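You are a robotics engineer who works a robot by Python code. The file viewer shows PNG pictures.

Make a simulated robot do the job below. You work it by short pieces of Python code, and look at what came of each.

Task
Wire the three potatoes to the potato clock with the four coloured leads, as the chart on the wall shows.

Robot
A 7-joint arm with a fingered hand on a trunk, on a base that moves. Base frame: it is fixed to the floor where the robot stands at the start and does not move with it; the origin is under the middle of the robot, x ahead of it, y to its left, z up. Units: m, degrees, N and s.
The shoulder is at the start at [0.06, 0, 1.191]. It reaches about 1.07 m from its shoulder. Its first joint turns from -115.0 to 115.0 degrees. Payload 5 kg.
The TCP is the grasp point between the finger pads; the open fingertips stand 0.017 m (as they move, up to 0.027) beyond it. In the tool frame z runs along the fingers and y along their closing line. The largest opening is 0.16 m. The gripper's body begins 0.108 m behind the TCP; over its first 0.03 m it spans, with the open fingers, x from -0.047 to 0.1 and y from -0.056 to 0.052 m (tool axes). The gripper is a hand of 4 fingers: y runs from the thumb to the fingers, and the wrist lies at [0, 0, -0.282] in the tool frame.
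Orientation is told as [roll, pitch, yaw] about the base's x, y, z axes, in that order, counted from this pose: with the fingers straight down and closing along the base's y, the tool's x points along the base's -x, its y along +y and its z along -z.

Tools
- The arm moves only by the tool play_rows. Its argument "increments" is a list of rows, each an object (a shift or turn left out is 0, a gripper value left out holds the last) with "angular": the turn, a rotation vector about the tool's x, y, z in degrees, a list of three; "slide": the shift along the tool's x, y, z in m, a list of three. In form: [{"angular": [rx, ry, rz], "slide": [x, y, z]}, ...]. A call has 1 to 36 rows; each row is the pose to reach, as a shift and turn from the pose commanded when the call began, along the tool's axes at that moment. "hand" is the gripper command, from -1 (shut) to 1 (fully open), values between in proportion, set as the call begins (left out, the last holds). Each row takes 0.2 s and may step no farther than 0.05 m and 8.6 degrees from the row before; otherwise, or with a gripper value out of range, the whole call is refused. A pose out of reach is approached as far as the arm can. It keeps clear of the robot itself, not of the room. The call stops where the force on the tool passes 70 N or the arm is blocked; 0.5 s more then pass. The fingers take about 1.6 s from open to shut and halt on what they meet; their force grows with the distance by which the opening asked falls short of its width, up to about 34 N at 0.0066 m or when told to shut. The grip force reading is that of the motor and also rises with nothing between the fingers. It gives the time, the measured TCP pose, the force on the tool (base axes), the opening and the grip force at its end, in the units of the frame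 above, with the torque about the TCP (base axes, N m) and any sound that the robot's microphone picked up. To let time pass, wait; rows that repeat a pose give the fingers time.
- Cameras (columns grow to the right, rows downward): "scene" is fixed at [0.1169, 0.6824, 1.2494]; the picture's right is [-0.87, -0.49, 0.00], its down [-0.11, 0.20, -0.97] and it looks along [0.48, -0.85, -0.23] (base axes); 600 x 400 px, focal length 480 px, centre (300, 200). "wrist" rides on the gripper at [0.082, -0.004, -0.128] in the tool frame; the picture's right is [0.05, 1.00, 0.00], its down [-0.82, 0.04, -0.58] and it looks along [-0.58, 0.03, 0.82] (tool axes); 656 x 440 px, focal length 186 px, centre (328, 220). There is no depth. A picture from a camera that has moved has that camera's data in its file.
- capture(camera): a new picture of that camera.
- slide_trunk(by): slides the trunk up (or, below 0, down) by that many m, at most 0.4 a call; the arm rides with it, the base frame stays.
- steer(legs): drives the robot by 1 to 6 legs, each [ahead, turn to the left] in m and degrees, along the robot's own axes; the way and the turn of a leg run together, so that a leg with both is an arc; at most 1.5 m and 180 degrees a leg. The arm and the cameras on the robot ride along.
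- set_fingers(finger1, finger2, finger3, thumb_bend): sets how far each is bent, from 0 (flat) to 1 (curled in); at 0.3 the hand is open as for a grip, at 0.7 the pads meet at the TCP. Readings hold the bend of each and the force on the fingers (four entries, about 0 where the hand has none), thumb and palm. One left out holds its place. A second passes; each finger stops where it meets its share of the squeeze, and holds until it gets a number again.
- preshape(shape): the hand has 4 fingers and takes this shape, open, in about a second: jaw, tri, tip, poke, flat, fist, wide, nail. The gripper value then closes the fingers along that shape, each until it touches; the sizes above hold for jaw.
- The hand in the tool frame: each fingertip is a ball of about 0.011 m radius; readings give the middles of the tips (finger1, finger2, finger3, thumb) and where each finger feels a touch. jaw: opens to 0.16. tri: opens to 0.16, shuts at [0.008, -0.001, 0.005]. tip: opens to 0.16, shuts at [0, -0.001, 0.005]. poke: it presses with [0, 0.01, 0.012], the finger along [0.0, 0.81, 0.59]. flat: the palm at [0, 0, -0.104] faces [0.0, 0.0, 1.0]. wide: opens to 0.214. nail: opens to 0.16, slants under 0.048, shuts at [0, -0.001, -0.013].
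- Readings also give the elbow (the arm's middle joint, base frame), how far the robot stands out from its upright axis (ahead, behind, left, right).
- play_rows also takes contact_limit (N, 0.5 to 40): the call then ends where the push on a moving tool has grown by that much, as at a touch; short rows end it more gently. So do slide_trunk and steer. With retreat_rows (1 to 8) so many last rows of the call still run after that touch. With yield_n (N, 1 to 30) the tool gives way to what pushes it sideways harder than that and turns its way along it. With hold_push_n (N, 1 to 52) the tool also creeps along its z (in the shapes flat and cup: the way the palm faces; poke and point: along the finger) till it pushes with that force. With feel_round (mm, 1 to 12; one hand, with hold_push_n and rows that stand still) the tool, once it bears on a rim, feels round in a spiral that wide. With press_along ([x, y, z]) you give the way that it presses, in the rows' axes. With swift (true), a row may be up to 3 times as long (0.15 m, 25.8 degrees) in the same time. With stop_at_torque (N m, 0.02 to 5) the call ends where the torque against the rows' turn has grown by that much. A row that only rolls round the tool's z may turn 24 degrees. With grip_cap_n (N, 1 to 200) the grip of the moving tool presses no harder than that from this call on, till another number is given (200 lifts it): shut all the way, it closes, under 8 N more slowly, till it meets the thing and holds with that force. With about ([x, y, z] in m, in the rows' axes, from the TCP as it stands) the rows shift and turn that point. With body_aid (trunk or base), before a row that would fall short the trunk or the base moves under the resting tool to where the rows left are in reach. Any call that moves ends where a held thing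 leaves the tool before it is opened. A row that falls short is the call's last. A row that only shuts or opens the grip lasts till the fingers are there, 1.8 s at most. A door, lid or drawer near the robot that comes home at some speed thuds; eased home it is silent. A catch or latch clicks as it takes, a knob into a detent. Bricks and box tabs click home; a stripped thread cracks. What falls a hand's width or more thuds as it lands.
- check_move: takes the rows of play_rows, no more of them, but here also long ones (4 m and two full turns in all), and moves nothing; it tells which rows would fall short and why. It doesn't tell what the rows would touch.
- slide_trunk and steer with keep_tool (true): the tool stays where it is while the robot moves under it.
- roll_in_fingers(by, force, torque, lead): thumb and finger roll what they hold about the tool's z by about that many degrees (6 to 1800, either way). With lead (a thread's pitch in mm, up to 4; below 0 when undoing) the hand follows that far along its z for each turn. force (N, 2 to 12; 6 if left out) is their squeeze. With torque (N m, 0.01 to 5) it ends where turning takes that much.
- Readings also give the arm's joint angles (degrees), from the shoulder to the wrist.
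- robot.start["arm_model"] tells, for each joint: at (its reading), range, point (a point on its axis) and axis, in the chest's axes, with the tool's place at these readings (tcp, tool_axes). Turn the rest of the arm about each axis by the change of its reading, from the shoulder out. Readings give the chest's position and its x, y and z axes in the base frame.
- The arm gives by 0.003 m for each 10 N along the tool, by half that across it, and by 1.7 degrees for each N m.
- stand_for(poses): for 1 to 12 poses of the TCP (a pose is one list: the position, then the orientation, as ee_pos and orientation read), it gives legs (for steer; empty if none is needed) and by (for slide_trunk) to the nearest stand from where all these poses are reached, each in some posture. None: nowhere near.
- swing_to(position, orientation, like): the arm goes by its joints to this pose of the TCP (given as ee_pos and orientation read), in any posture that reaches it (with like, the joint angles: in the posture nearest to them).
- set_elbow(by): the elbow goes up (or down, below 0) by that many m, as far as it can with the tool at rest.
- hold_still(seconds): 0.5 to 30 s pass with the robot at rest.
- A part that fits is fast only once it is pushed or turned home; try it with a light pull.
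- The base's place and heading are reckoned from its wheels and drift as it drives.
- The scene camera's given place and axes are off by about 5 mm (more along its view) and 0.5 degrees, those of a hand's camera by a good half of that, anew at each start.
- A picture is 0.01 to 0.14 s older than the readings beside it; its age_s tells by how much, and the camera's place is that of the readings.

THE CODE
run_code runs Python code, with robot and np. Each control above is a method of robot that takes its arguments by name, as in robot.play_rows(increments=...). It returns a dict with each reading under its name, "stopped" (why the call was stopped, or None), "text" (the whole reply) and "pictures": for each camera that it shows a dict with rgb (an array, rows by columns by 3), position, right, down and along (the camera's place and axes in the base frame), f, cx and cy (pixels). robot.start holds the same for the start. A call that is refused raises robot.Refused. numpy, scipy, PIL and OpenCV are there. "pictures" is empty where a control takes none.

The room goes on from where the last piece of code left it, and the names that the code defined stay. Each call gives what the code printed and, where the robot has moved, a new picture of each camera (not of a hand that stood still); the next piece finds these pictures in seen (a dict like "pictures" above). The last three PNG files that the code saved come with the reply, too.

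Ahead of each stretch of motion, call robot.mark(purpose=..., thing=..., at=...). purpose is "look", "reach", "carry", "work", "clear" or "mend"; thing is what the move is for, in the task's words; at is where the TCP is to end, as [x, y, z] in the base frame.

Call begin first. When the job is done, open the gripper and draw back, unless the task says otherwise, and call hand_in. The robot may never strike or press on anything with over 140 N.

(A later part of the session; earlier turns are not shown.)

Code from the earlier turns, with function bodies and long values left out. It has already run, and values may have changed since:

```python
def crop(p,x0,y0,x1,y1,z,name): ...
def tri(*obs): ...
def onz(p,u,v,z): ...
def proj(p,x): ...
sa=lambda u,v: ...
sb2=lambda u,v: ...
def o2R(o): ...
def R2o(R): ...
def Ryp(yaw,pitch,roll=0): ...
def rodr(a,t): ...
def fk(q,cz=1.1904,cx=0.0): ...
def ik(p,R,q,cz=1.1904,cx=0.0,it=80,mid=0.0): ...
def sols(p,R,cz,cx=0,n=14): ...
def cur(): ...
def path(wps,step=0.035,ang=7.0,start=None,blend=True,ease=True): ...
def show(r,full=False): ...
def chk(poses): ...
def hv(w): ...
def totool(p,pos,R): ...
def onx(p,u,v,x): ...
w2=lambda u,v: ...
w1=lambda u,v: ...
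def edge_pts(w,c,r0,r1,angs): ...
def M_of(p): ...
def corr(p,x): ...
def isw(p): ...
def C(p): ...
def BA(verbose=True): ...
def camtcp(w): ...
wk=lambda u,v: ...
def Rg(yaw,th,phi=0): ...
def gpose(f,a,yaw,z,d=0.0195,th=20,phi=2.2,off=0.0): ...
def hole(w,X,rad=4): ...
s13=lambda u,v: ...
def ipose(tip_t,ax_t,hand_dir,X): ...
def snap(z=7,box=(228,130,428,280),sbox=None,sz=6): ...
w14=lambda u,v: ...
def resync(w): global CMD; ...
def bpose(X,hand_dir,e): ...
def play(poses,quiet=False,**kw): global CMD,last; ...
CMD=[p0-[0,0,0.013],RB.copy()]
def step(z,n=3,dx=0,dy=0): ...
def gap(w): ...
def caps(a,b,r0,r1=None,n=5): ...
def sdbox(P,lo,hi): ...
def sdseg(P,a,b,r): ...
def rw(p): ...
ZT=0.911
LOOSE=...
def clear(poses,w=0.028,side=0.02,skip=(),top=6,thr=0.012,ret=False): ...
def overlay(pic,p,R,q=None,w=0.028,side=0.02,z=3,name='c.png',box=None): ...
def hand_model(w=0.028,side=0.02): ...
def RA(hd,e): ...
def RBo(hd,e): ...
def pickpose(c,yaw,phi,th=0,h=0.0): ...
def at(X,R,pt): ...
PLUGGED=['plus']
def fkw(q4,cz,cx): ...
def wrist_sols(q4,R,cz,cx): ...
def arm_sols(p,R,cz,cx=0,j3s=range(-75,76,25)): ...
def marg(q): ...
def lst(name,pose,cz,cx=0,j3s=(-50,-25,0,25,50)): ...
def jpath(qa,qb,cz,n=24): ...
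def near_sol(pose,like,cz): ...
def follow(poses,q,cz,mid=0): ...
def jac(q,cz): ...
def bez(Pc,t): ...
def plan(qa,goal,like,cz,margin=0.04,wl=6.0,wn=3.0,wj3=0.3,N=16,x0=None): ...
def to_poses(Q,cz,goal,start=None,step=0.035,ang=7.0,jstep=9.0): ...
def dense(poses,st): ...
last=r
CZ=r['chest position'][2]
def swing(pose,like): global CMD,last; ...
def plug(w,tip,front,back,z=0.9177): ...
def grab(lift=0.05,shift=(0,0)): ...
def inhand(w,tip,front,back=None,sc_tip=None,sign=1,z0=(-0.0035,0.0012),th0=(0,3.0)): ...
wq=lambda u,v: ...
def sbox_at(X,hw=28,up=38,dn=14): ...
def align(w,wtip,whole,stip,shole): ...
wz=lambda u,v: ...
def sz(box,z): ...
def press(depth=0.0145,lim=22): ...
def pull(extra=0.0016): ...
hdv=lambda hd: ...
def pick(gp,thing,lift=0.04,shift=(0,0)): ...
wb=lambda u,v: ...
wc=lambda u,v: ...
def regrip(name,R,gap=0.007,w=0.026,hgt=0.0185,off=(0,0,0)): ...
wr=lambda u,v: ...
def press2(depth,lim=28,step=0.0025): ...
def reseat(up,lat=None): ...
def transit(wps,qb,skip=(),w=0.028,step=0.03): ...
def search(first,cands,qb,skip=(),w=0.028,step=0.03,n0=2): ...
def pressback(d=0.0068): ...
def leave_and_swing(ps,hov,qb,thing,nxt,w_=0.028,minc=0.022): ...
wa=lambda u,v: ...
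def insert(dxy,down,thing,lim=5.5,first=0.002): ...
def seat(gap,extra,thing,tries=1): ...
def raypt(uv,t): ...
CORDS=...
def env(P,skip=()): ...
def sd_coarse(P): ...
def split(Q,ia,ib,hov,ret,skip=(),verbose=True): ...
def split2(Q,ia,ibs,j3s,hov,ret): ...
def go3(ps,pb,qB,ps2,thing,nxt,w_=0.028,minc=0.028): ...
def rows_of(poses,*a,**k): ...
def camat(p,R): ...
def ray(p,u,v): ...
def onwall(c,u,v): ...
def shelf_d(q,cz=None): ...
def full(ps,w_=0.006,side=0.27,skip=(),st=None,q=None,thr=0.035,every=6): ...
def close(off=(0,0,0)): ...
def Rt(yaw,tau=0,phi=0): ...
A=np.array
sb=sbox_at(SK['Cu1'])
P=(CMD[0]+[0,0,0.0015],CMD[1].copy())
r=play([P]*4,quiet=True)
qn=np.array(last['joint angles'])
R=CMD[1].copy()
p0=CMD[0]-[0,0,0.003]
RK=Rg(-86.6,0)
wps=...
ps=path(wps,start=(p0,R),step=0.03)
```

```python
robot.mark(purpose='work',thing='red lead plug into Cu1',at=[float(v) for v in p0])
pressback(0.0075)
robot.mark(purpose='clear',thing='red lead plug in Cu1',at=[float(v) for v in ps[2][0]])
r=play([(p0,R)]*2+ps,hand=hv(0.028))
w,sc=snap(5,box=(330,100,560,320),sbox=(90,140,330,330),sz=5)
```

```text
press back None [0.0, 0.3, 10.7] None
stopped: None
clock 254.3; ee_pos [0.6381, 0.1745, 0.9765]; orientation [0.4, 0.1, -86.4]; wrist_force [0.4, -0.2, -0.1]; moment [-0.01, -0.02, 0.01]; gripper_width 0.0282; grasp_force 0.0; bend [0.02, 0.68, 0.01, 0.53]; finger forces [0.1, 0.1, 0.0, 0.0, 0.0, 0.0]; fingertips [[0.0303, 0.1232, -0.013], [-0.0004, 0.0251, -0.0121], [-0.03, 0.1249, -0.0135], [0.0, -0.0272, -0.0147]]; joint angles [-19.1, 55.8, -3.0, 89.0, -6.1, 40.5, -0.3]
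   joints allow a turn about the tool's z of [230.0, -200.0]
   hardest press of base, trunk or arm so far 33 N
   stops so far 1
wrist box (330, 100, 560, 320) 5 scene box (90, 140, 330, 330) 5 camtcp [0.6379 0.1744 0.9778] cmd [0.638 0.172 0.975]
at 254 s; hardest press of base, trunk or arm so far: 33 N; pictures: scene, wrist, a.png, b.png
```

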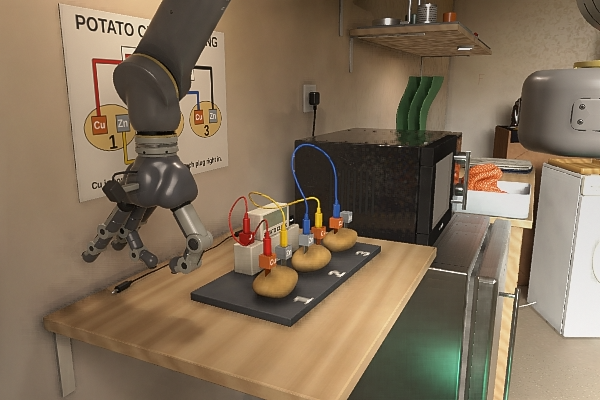

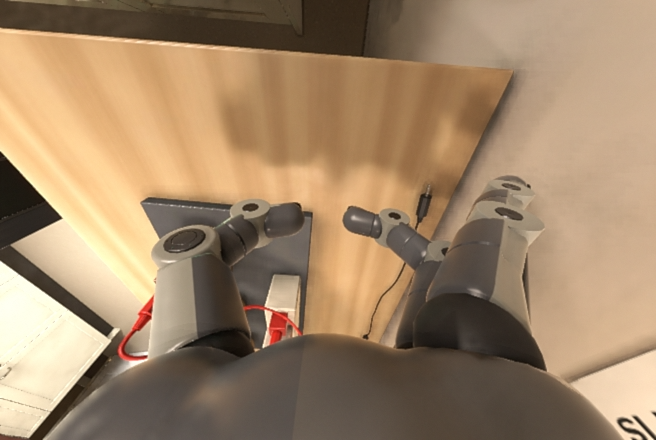

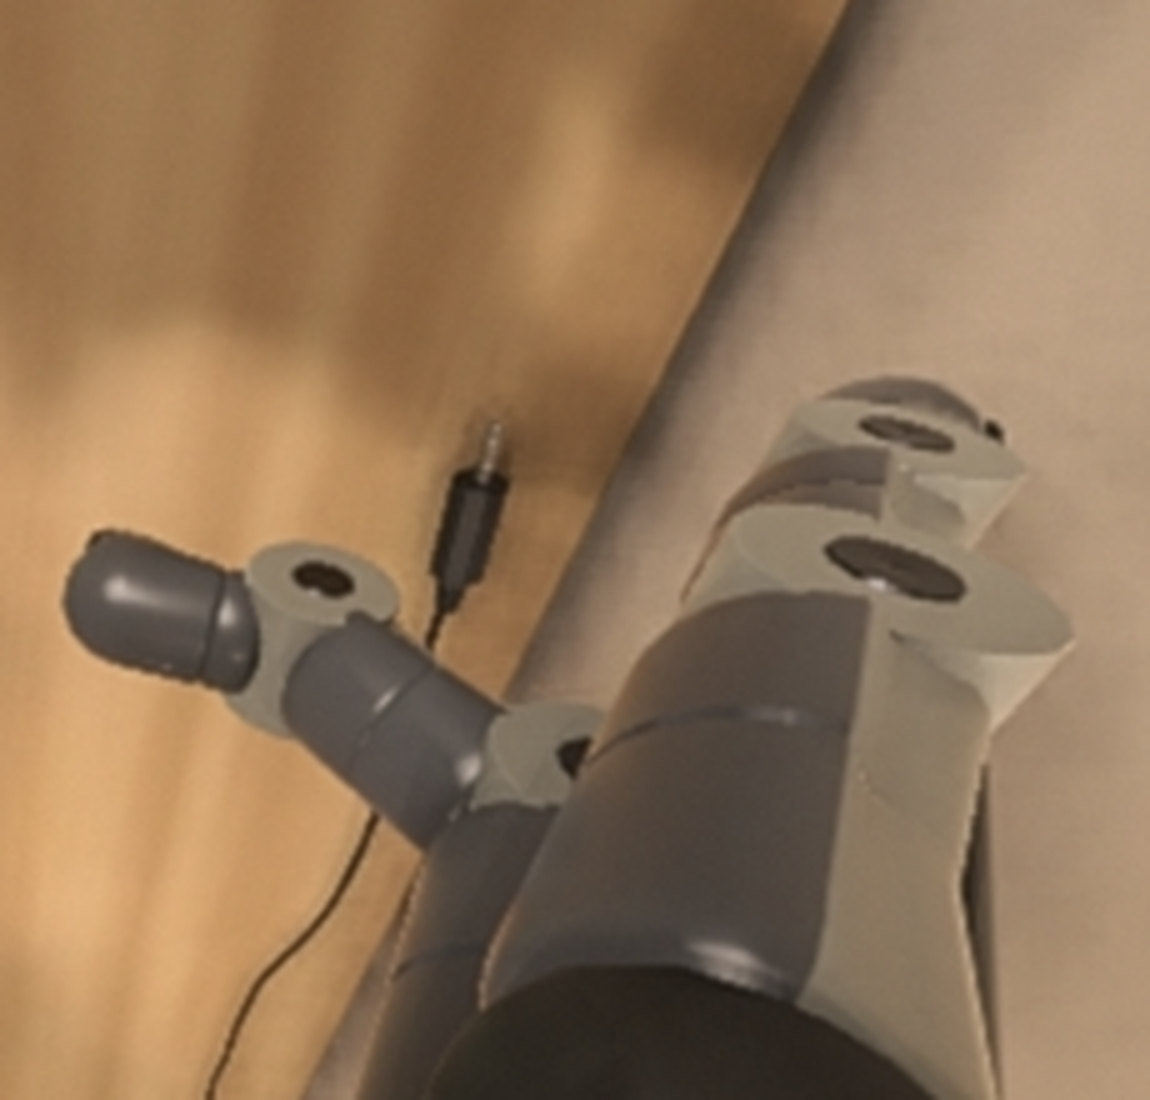

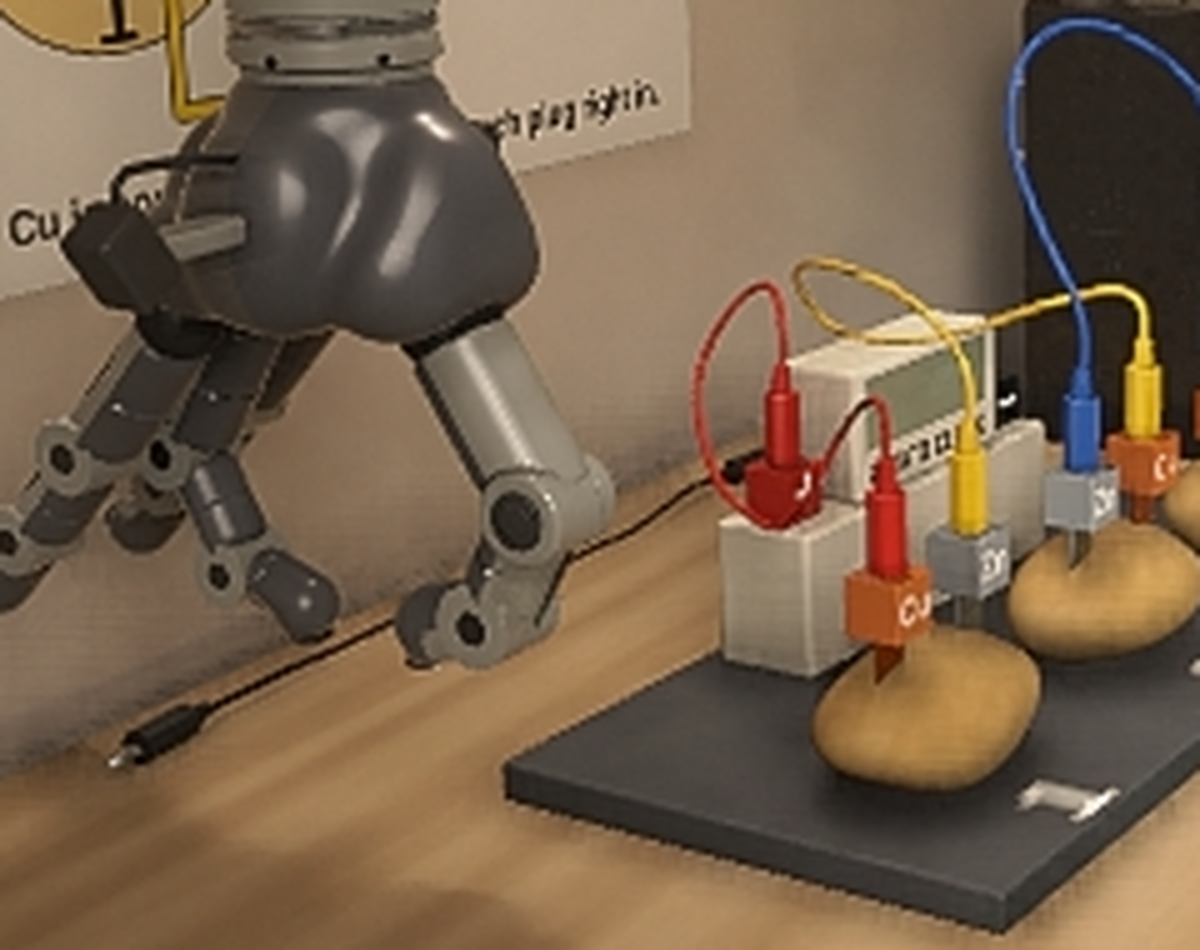

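```python
w6=sz((330,100),5)
t_,f_,b_,a_,yaw=plug(w,w6(496,421),w6(484,480),w6(457,574))
E=[onz(C(w),*w6(*uv),ZT) for uv in((850,0),(620,460),(503,697),(300,1100))];print(np.round(E,4))
robot.mark(purpose='reach',thing='black lead, left plug (to rake it off the wall)',at=[0.688,0.164,0.93])
r=robot.set_fingers(finger1=0.3,finger2=0.3,finger3=0.3,thumb_bend=0.05);last=r;show(r)
w,sc=snap(5,box=(330,100,560,320),sbox=(60,140,300,330),sz=5)
```

```text
tip [0.7525 0.1825 0.9177] front [0.756  0.1684 0.9177] back [0.7602 0.143  0.9177] pin 0.0146 body 0.0257 yawA -79.0
[[ 0.7853  0.2639  0.911 ]
 [ 0.79    0.1737  0.911 ]
 [ 0.7942  0.1008  0.911 ]
 [ 0.8054 -0.1205  0.911 ]]
stopped: None
clock 255.5; ee_pos [0.638, 0.1744, 0.9764]; orientation [0.5, 0.1, -86.4]; wrist_force [-0.1, -1.0, -0.8]; moment [0.01, -0.01, 0.01]; gripper_width 0.1609; grasp_force 0.0; bend [0.29, 0.53, 0.27, 0.39]; finger forces [0.0, 0.0, 0.0, 0.1, 0.0, 0.0]; fingertips [[0.0294, 0.0914, 0.0058], [0.0008, 0.0472, 0.0025], [-0.0295, 0.0943, 0.0058], [0.0, -0.0815, 0.0042]]; joint angles [-19.1, 55.7, -3.0, 89.1, -6.1, 40.3, -0.3]
   mean force [-0.12, 0.03, -0.01]
   hardest press of base, trunk or arm so far 33 N
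   stops so far 1
wrist box (330, 100, 560, 320) 5 scene box (60, 140, 300, 330) 5 camtcp [0.6379 0.1743 0.9776] cmd [0.638 0.172 0.975]
at 255 s; hardest press of base, trunk or arm so far: 33 N; pictures: scene, wrist, a.png, b.png
```

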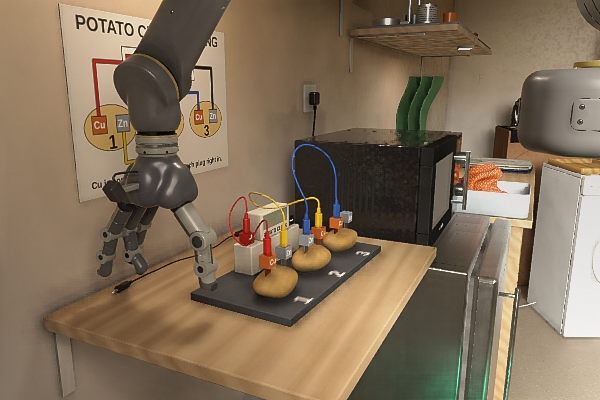

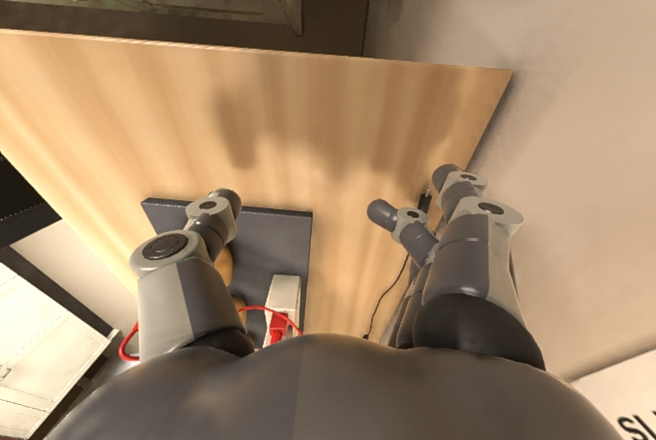

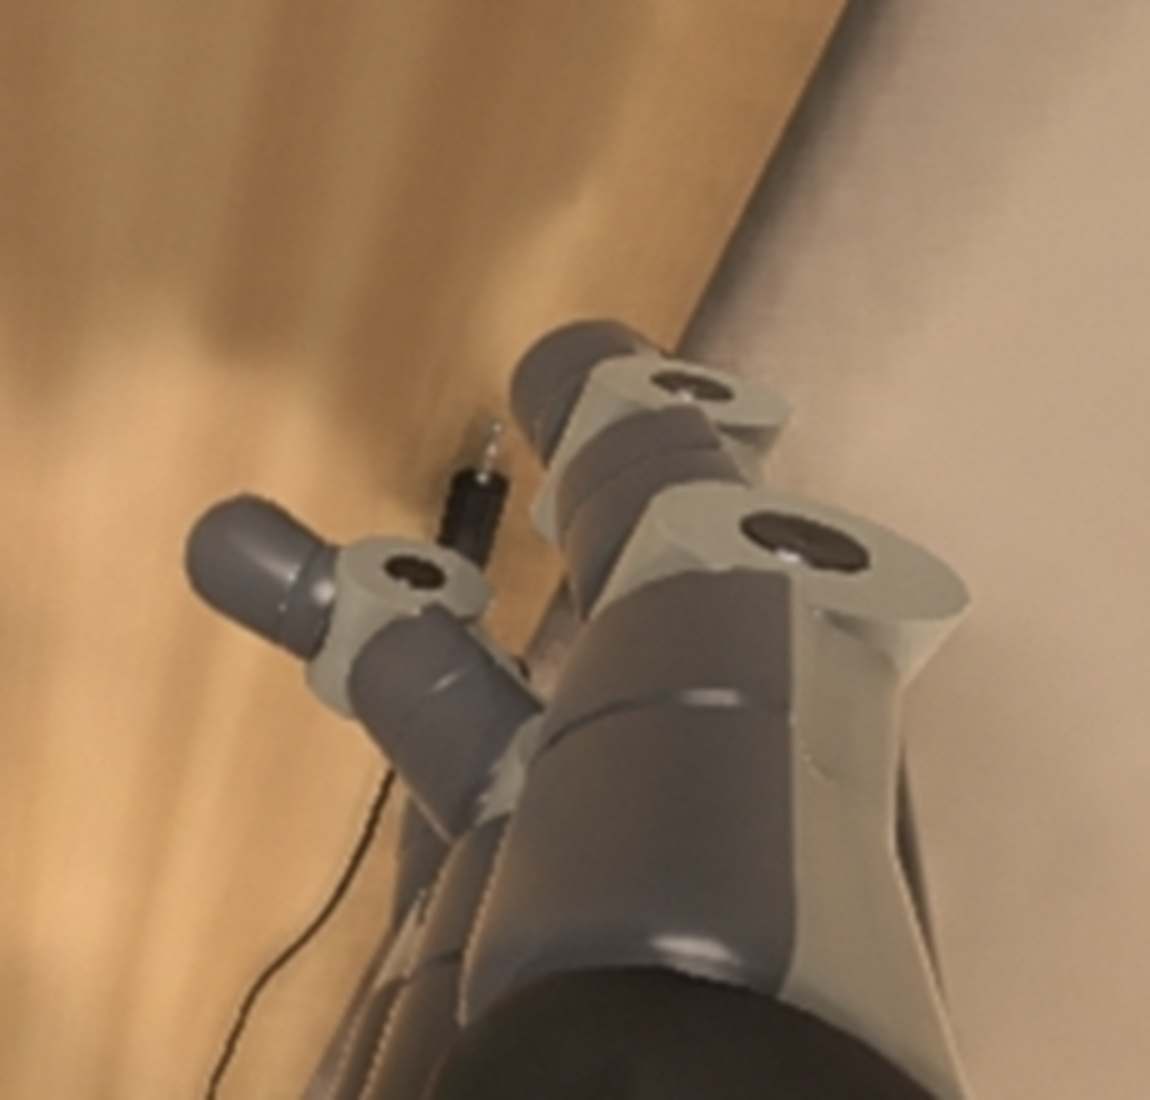

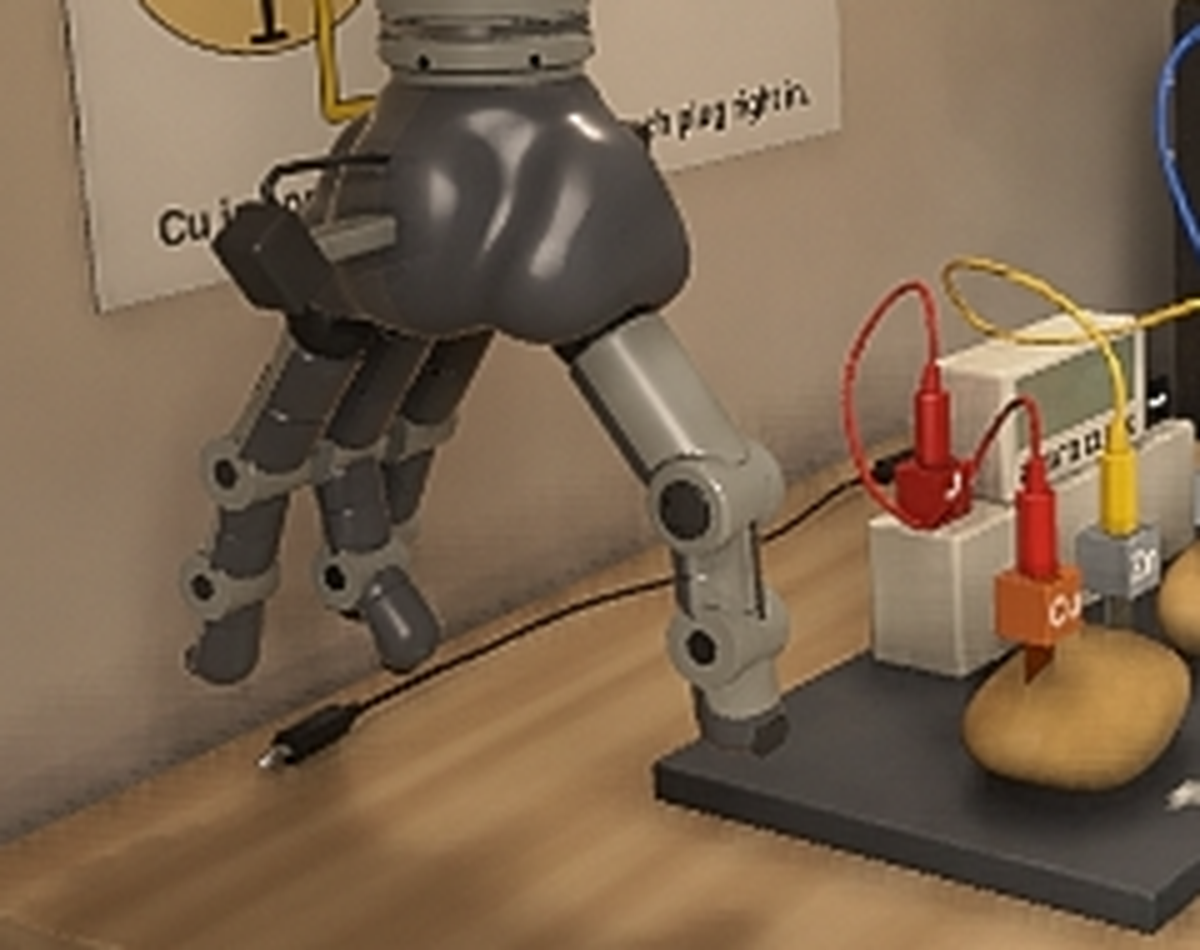

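```python
c=robot.capture(camera='scene');print({k:c[k] for k in c if k in('bend','fingertips','clock')});print(c['text'][:500]);crop(c['pictures']['scene'],60,140,300,330,5,'b.png')
```

```text
{}
taken
at 255 s; hardest press of base, trunk or arm so far: 33 N; pictures: b.png
```

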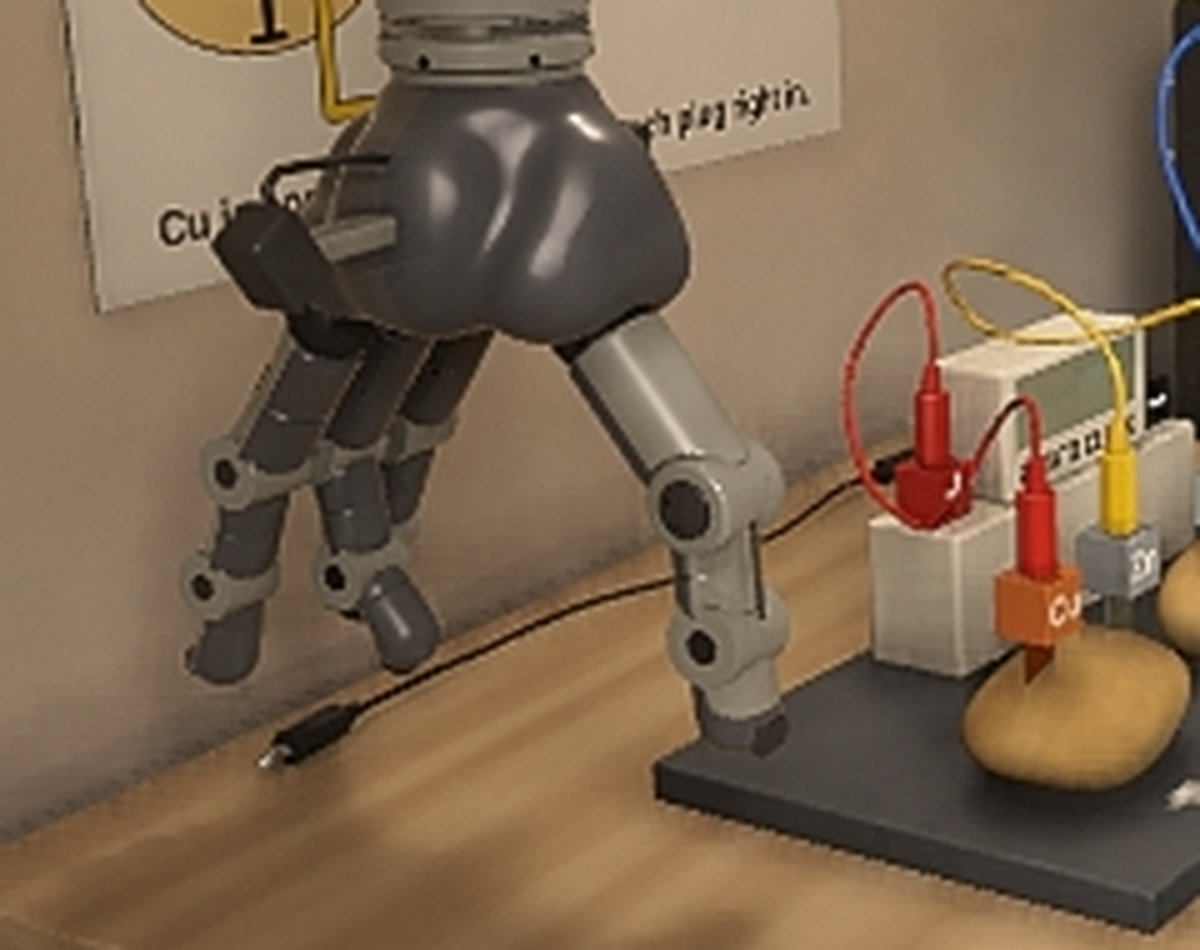

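```python
resync(w)
RK=Rg(-84.5,0)
ps=path([(A([0.682,0.161,0.958]),RK)],step=0.012)
r=play(ps)
w,sc=snap(7,box=(400,130,580,280),sbox=(80,220,200,320),sz=10)
```

```text
stopped: None
clock 257.2; ee_pos [0.6818, 0.1603, 0.9566]; orientation [0.0, 0.4, -84.7]; wrist_force [-0.1, -0.2, 0.5]; moment [-0.01, -0.01, 0.0]; gripper_width 0.1888; grasp_force 0.1; bend [0.3, 0.34, 0.3, 0.0]; finger forces [0.0, 0.0, 0.1, 0.1, 0.0, 0.0]; fingertips [[0.0293, 0.0913, 0.0065], [0.0004, 0.0813, 0.0083], [-0.0301, 0.0902, 0.0065], [-0.0005, -0.1095, -0.0064]]; joint angles [-15.8, 62.4, -2.3, 78.0, -8.1, 46.1, -5.7]
   joints allow a turn about the tool's z of [230.0, -190.0]
   hardest press of base, trunk or arm so far 33 N
   stops so far 1
wrist box (400, 130, 580, 280) 7 scene box (80, 220, 200, 320) 10 camtcp [0.6817 0.1598 0.957 ] cmd [0.682 0.161 0.958]
at 257 s; hardest press of base, trunk or arm so far: 33 N; pictures: scene, wrist, a.png, b.png
```

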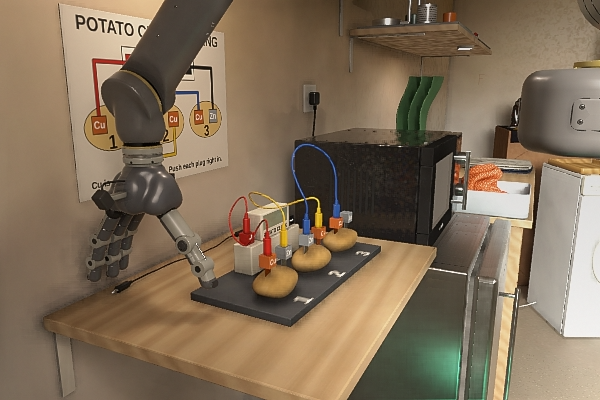

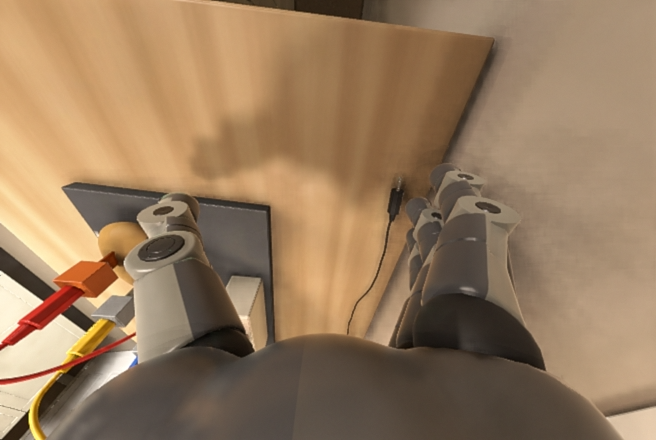

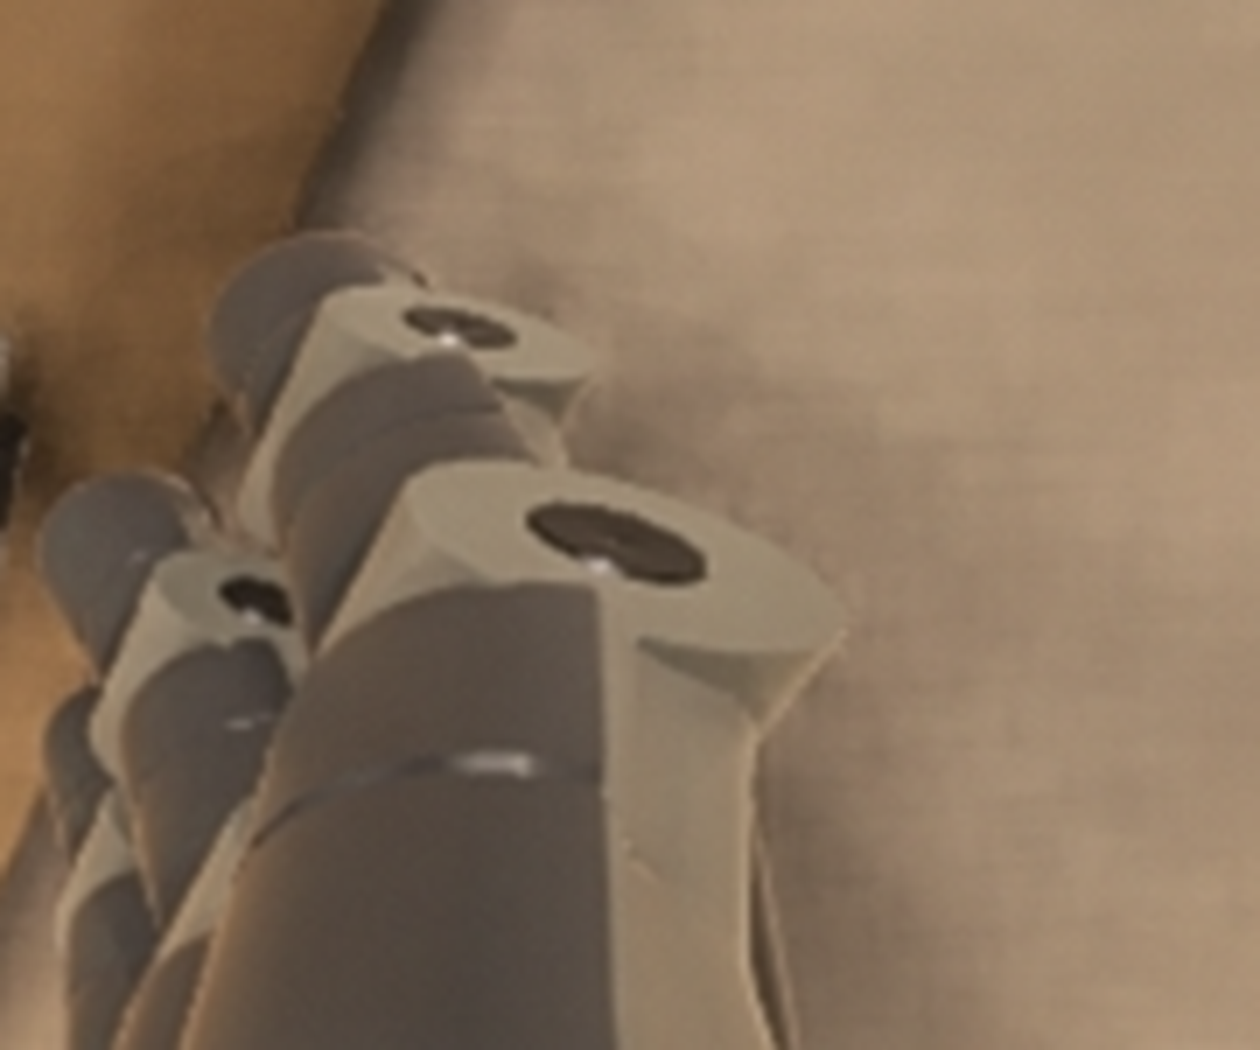

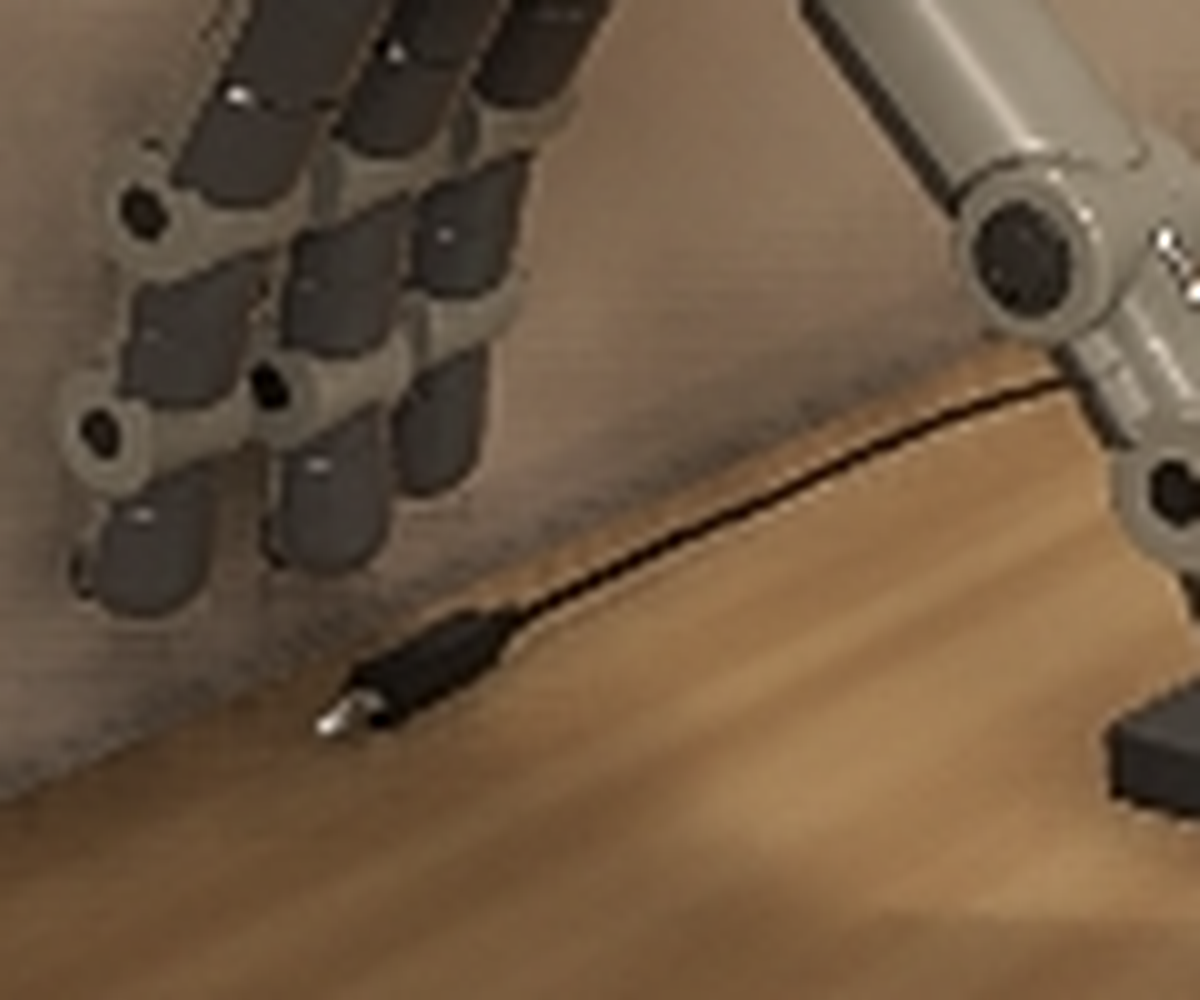

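```python
ps=path([(A([0.6862,0.1605,0.948]),RK),(A([0.6865,0.1605,0.9288]),RK)],step=0.005,ease=False)
r=play(ps,contact_limit=2.5)
w,sc=snap(7,box=(360,130,540,280),sbox=(80,220,200,320),sz=10)
```

```text
stopped: None
clock 259.1; ee_pos [0.6864, 0.1611, 0.9296]; orientation [0.1, 0.5, -84.2]; wrist_force [0.9, -0.5, 0.7]; moment [0.01, -0.14, -0.01]; gripper_width 0.1889; grasp_force 0.7; bend [0.3, 0.3, 0.3, 0.03]; finger forces [0.4, 0.6, 0.8, 0.0, 0.0, 0.1]; fingertips [[0.0293, 0.0913, 0.0065], [0.0002, 0.0912, 0.0061], [-0.0301, 0.0902, 0.0065], [0.0002, -0.1107, -0.0068]]; joint angles [-15.6, 66.1, -2.1, 75.4, -7.9, 44.7, -5.6]
   touch [[0.0298, 0.0906, 0.0166], [-0.0004, 0.0901, 0.0162], [-0.0301, 0.0897, 0.0157], None]
   joints allow a turn about the tool's z of [220.0, -190.0]
   hardest press of base, trunk or arm so far 33 N
   stops so far 1
wrist box (360, 130, 540, 280) 7 scene box (80, 220, 200, 320) 10 camtcp [0.6852 0.1585 0.9282] cmd [0.6865 0.1605 0.9288]
at 259 s; hardest press of base, trunk or arm so far: 33 N; pictures: scene, wrist, a.png, b.png
```

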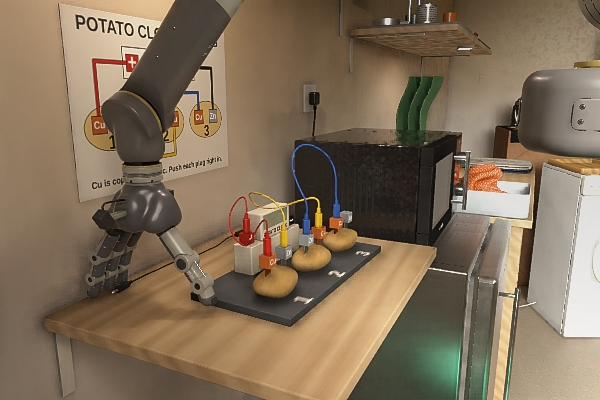

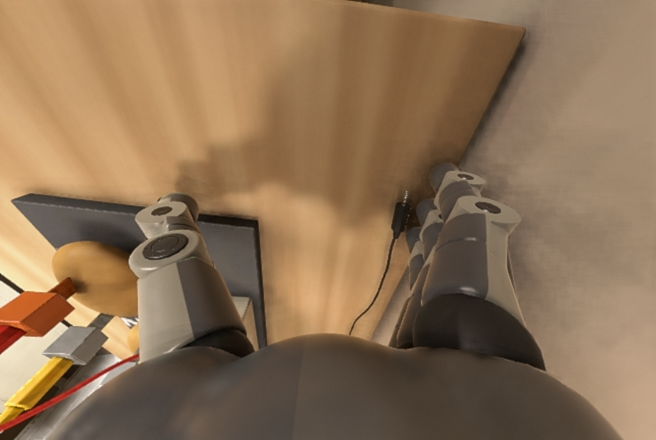

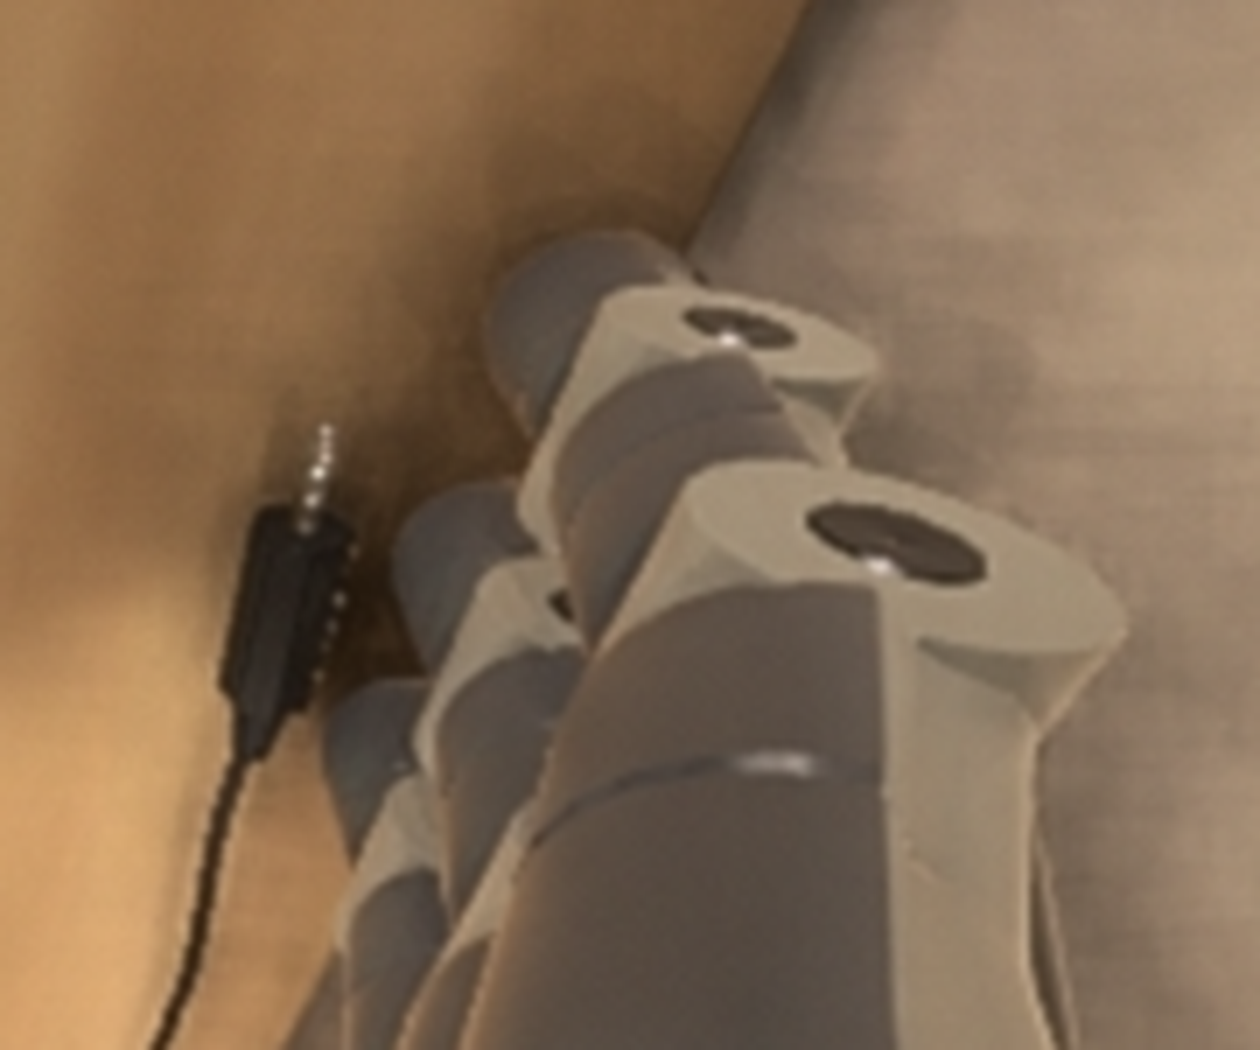

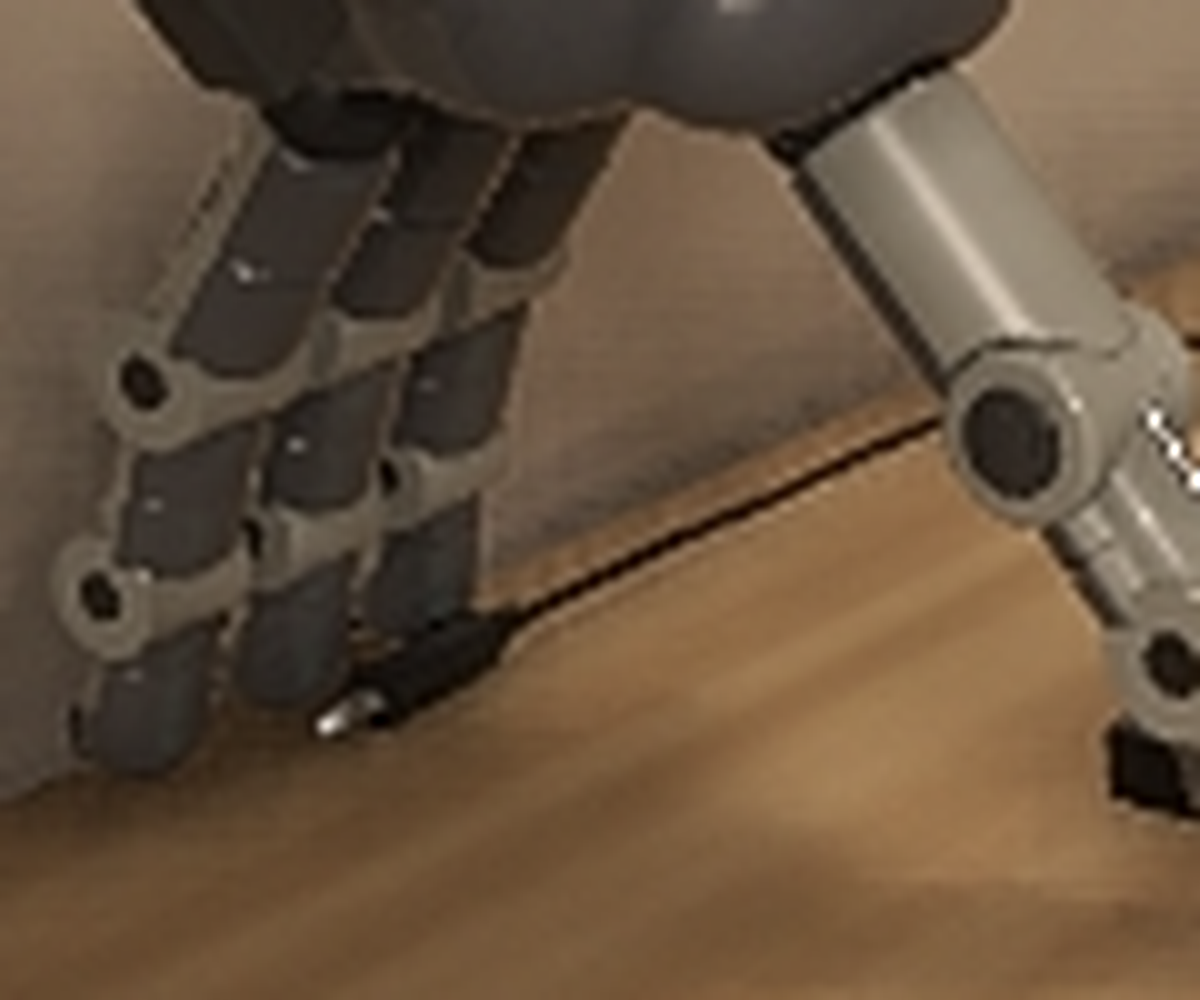

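```python
p=CMD[0].copy();e=A([0.611,0.1645,p[2]+0.0014])
robot.mark(purpose='work',thing='black lead, left plug: rake it off the wall',at=[float(v) for v in e])
ps=path([(p+[-0.002,0,0.0014],RK),(e,Rg(-91,0))],step=0.008,blend=False)
r=play(ps,contact_limit=6)
w,sc=snap(7,box=(360,130,540,280),sbox=(100,230,220,330),sz=10)
```

```text
stopped: stopped in row 3: the held thing left the tool; the commanded pose is now the measured one
clock 260.1; ee_pos [0.6786, 0.1596, 0.9292]; orientation [0.2, 0.5, -84.8]; wrist_force [-0.9, 0.3, 0.9]; moment [0.03, -0.02, 0.01]; gripper_width 0.189; grasp_force 0.0; bend [0.3, 0.3, 0.3, 0.03]; finger forces [0.0, 0.1, 0.1, 0.1, 0.1, 0.0]; fingertips [[0.0293, 0.0913, 0.0065], [0.0002, 0.0912, 0.0061], [-0.0299, 0.0911, 0.0059], [0.0002, -0.1107, -0.0068]]; joint angles [-15.8, 65.2, -2.1, 77.3, -7.5, 43.4, -4.7]
   joints allow a turn about the tool's z of [230.0, -190.0]
   hardest press of base, trunk or arm so far 33 N
   stops so far 1
   stopped in row 3 the held thing left the tool; the commanded pose is now the measured one
wrist box (360, 130, 540, 280) 7 scene box (100, 230, 220, 330) 10 camtcp [0.6814 0.1597 0.928 ] cmd [0.6786 0.1596 0.9292]
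at 260 s; hardest press of base, trunk or arm so far: 33 N; pictures: scene, wrist, a.png, b.png
```

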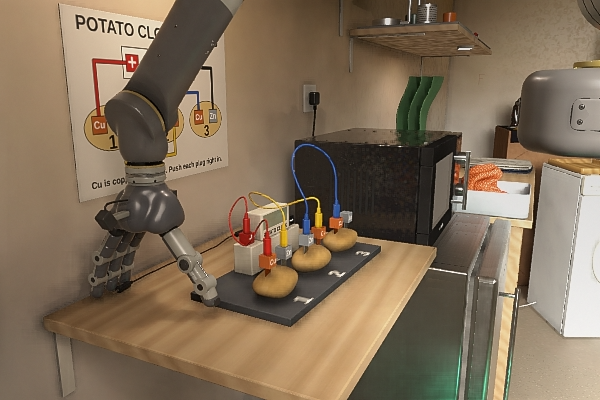

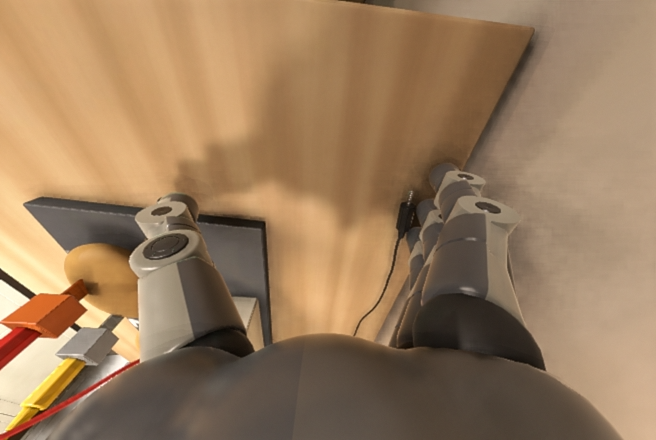

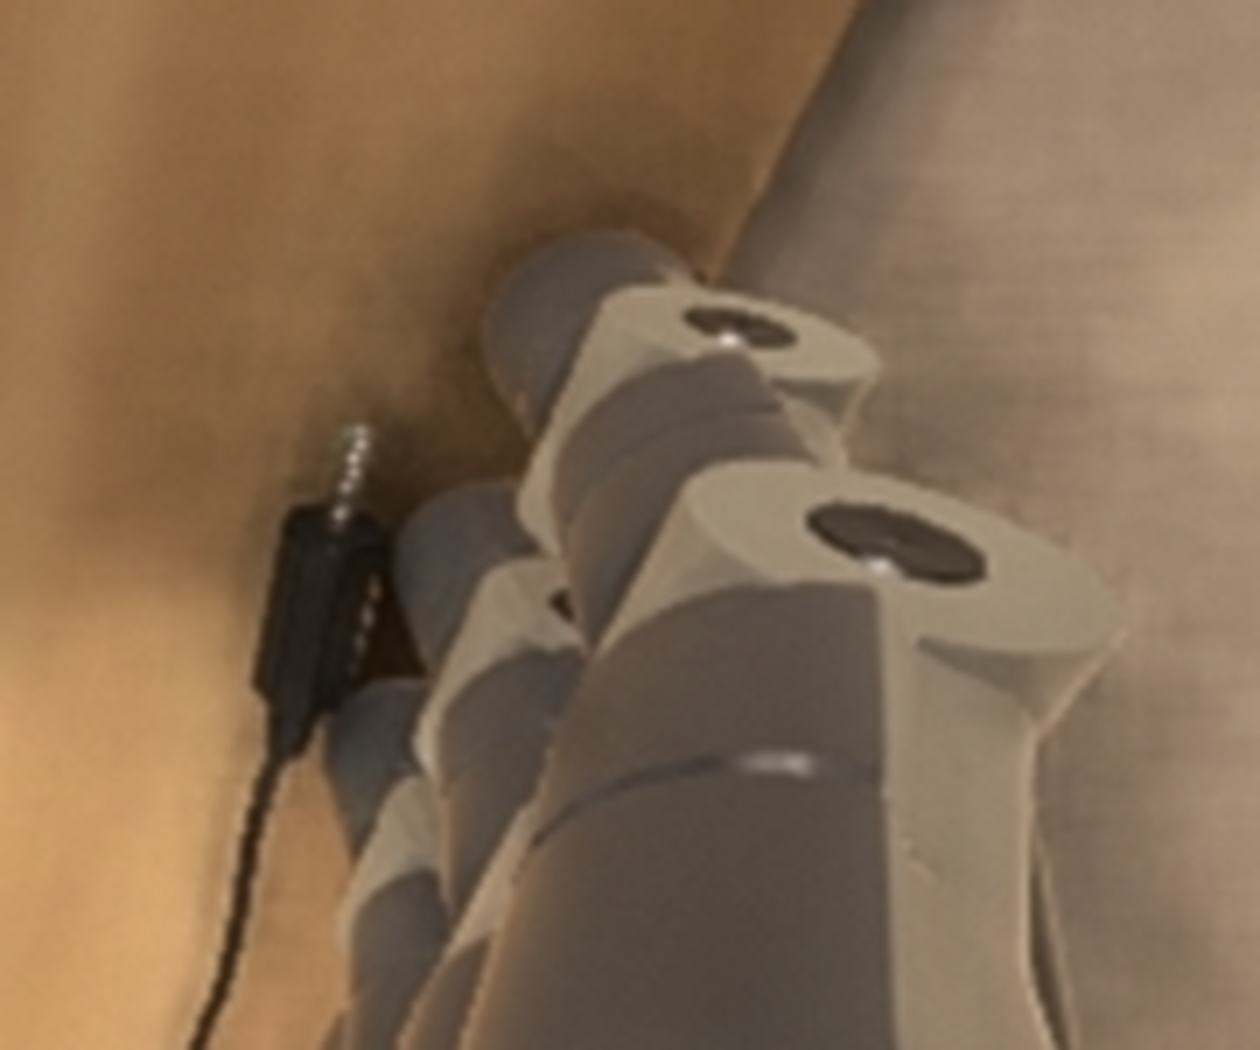

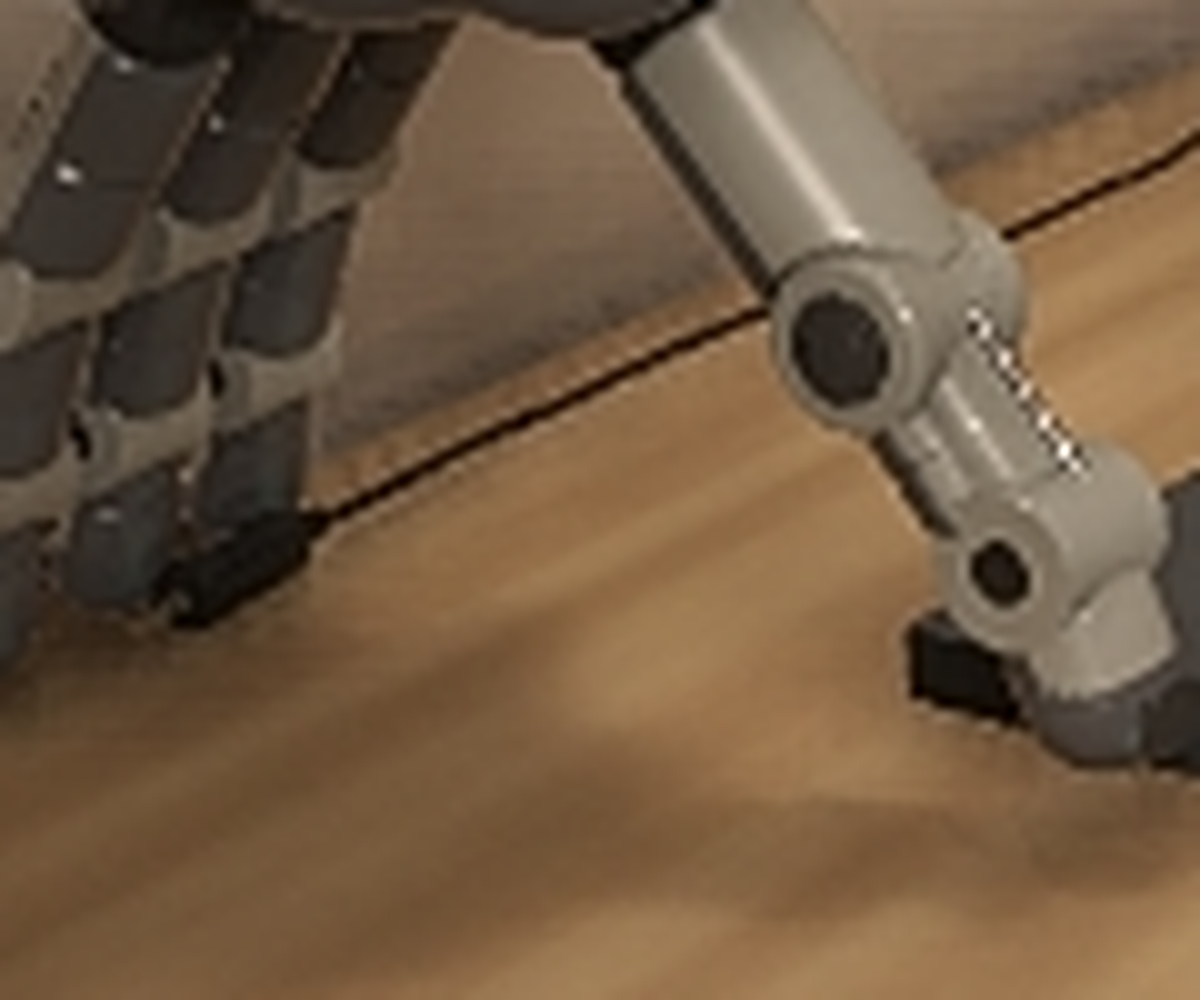

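```python
resync(w);p=CMD[0].copy();e=A([0.611,0.1645,p[2]+0.0003])
ps=path([(e,Rg(-91,0))],step=0.008,blend=False)
r=play(ps,contact_limit=6)
w,sc=snap(7,box=(360,130,540,280),sbox=(100,230,220,330),sz=10)
```

```text
stopped: None
clock 263.3; ee_pos [0.6106, 0.1635, 0.9283]; orientation [0.3, -0.1, -90.7]; wrist_force [0.2, 0.3, -0.6]; moment [0.02, -0.05, 0.01]; gripper_width 0.189; grasp_force 0.0; bend [0.3, 0.3, 0.3, 0.03]; finger forces [0.0, 0.0, 0.1, 0.1, 0.0, 0.1]; fingertips [[0.0293, 0.0913, 0.0065], [0.0002, 0.0912, 0.0061], [-0.0299, 0.0911, 0.0059], [0.0002, -0.1107, -0.0068]]; joint angles [-19.3, 59.0, -3.3, 92.7, -2.6, 32.7, 4.6]
   joints allow a turn about the tool's z of [220.0, -210.0]
   hardest press of base, trunk or arm so far 33 N
   stops so far 1
wrist box (360, 130, 540, 280) 7 scene box (100, 230, 220, 330) 10 camtcp [0.6108 0.1625 0.929 ] cmd [0.611  0.1645 0.9289]
at 263 s; hardest press of base, trunk or arm so far: 33 N; pictures: scene, wrist, a.png, b.png
```

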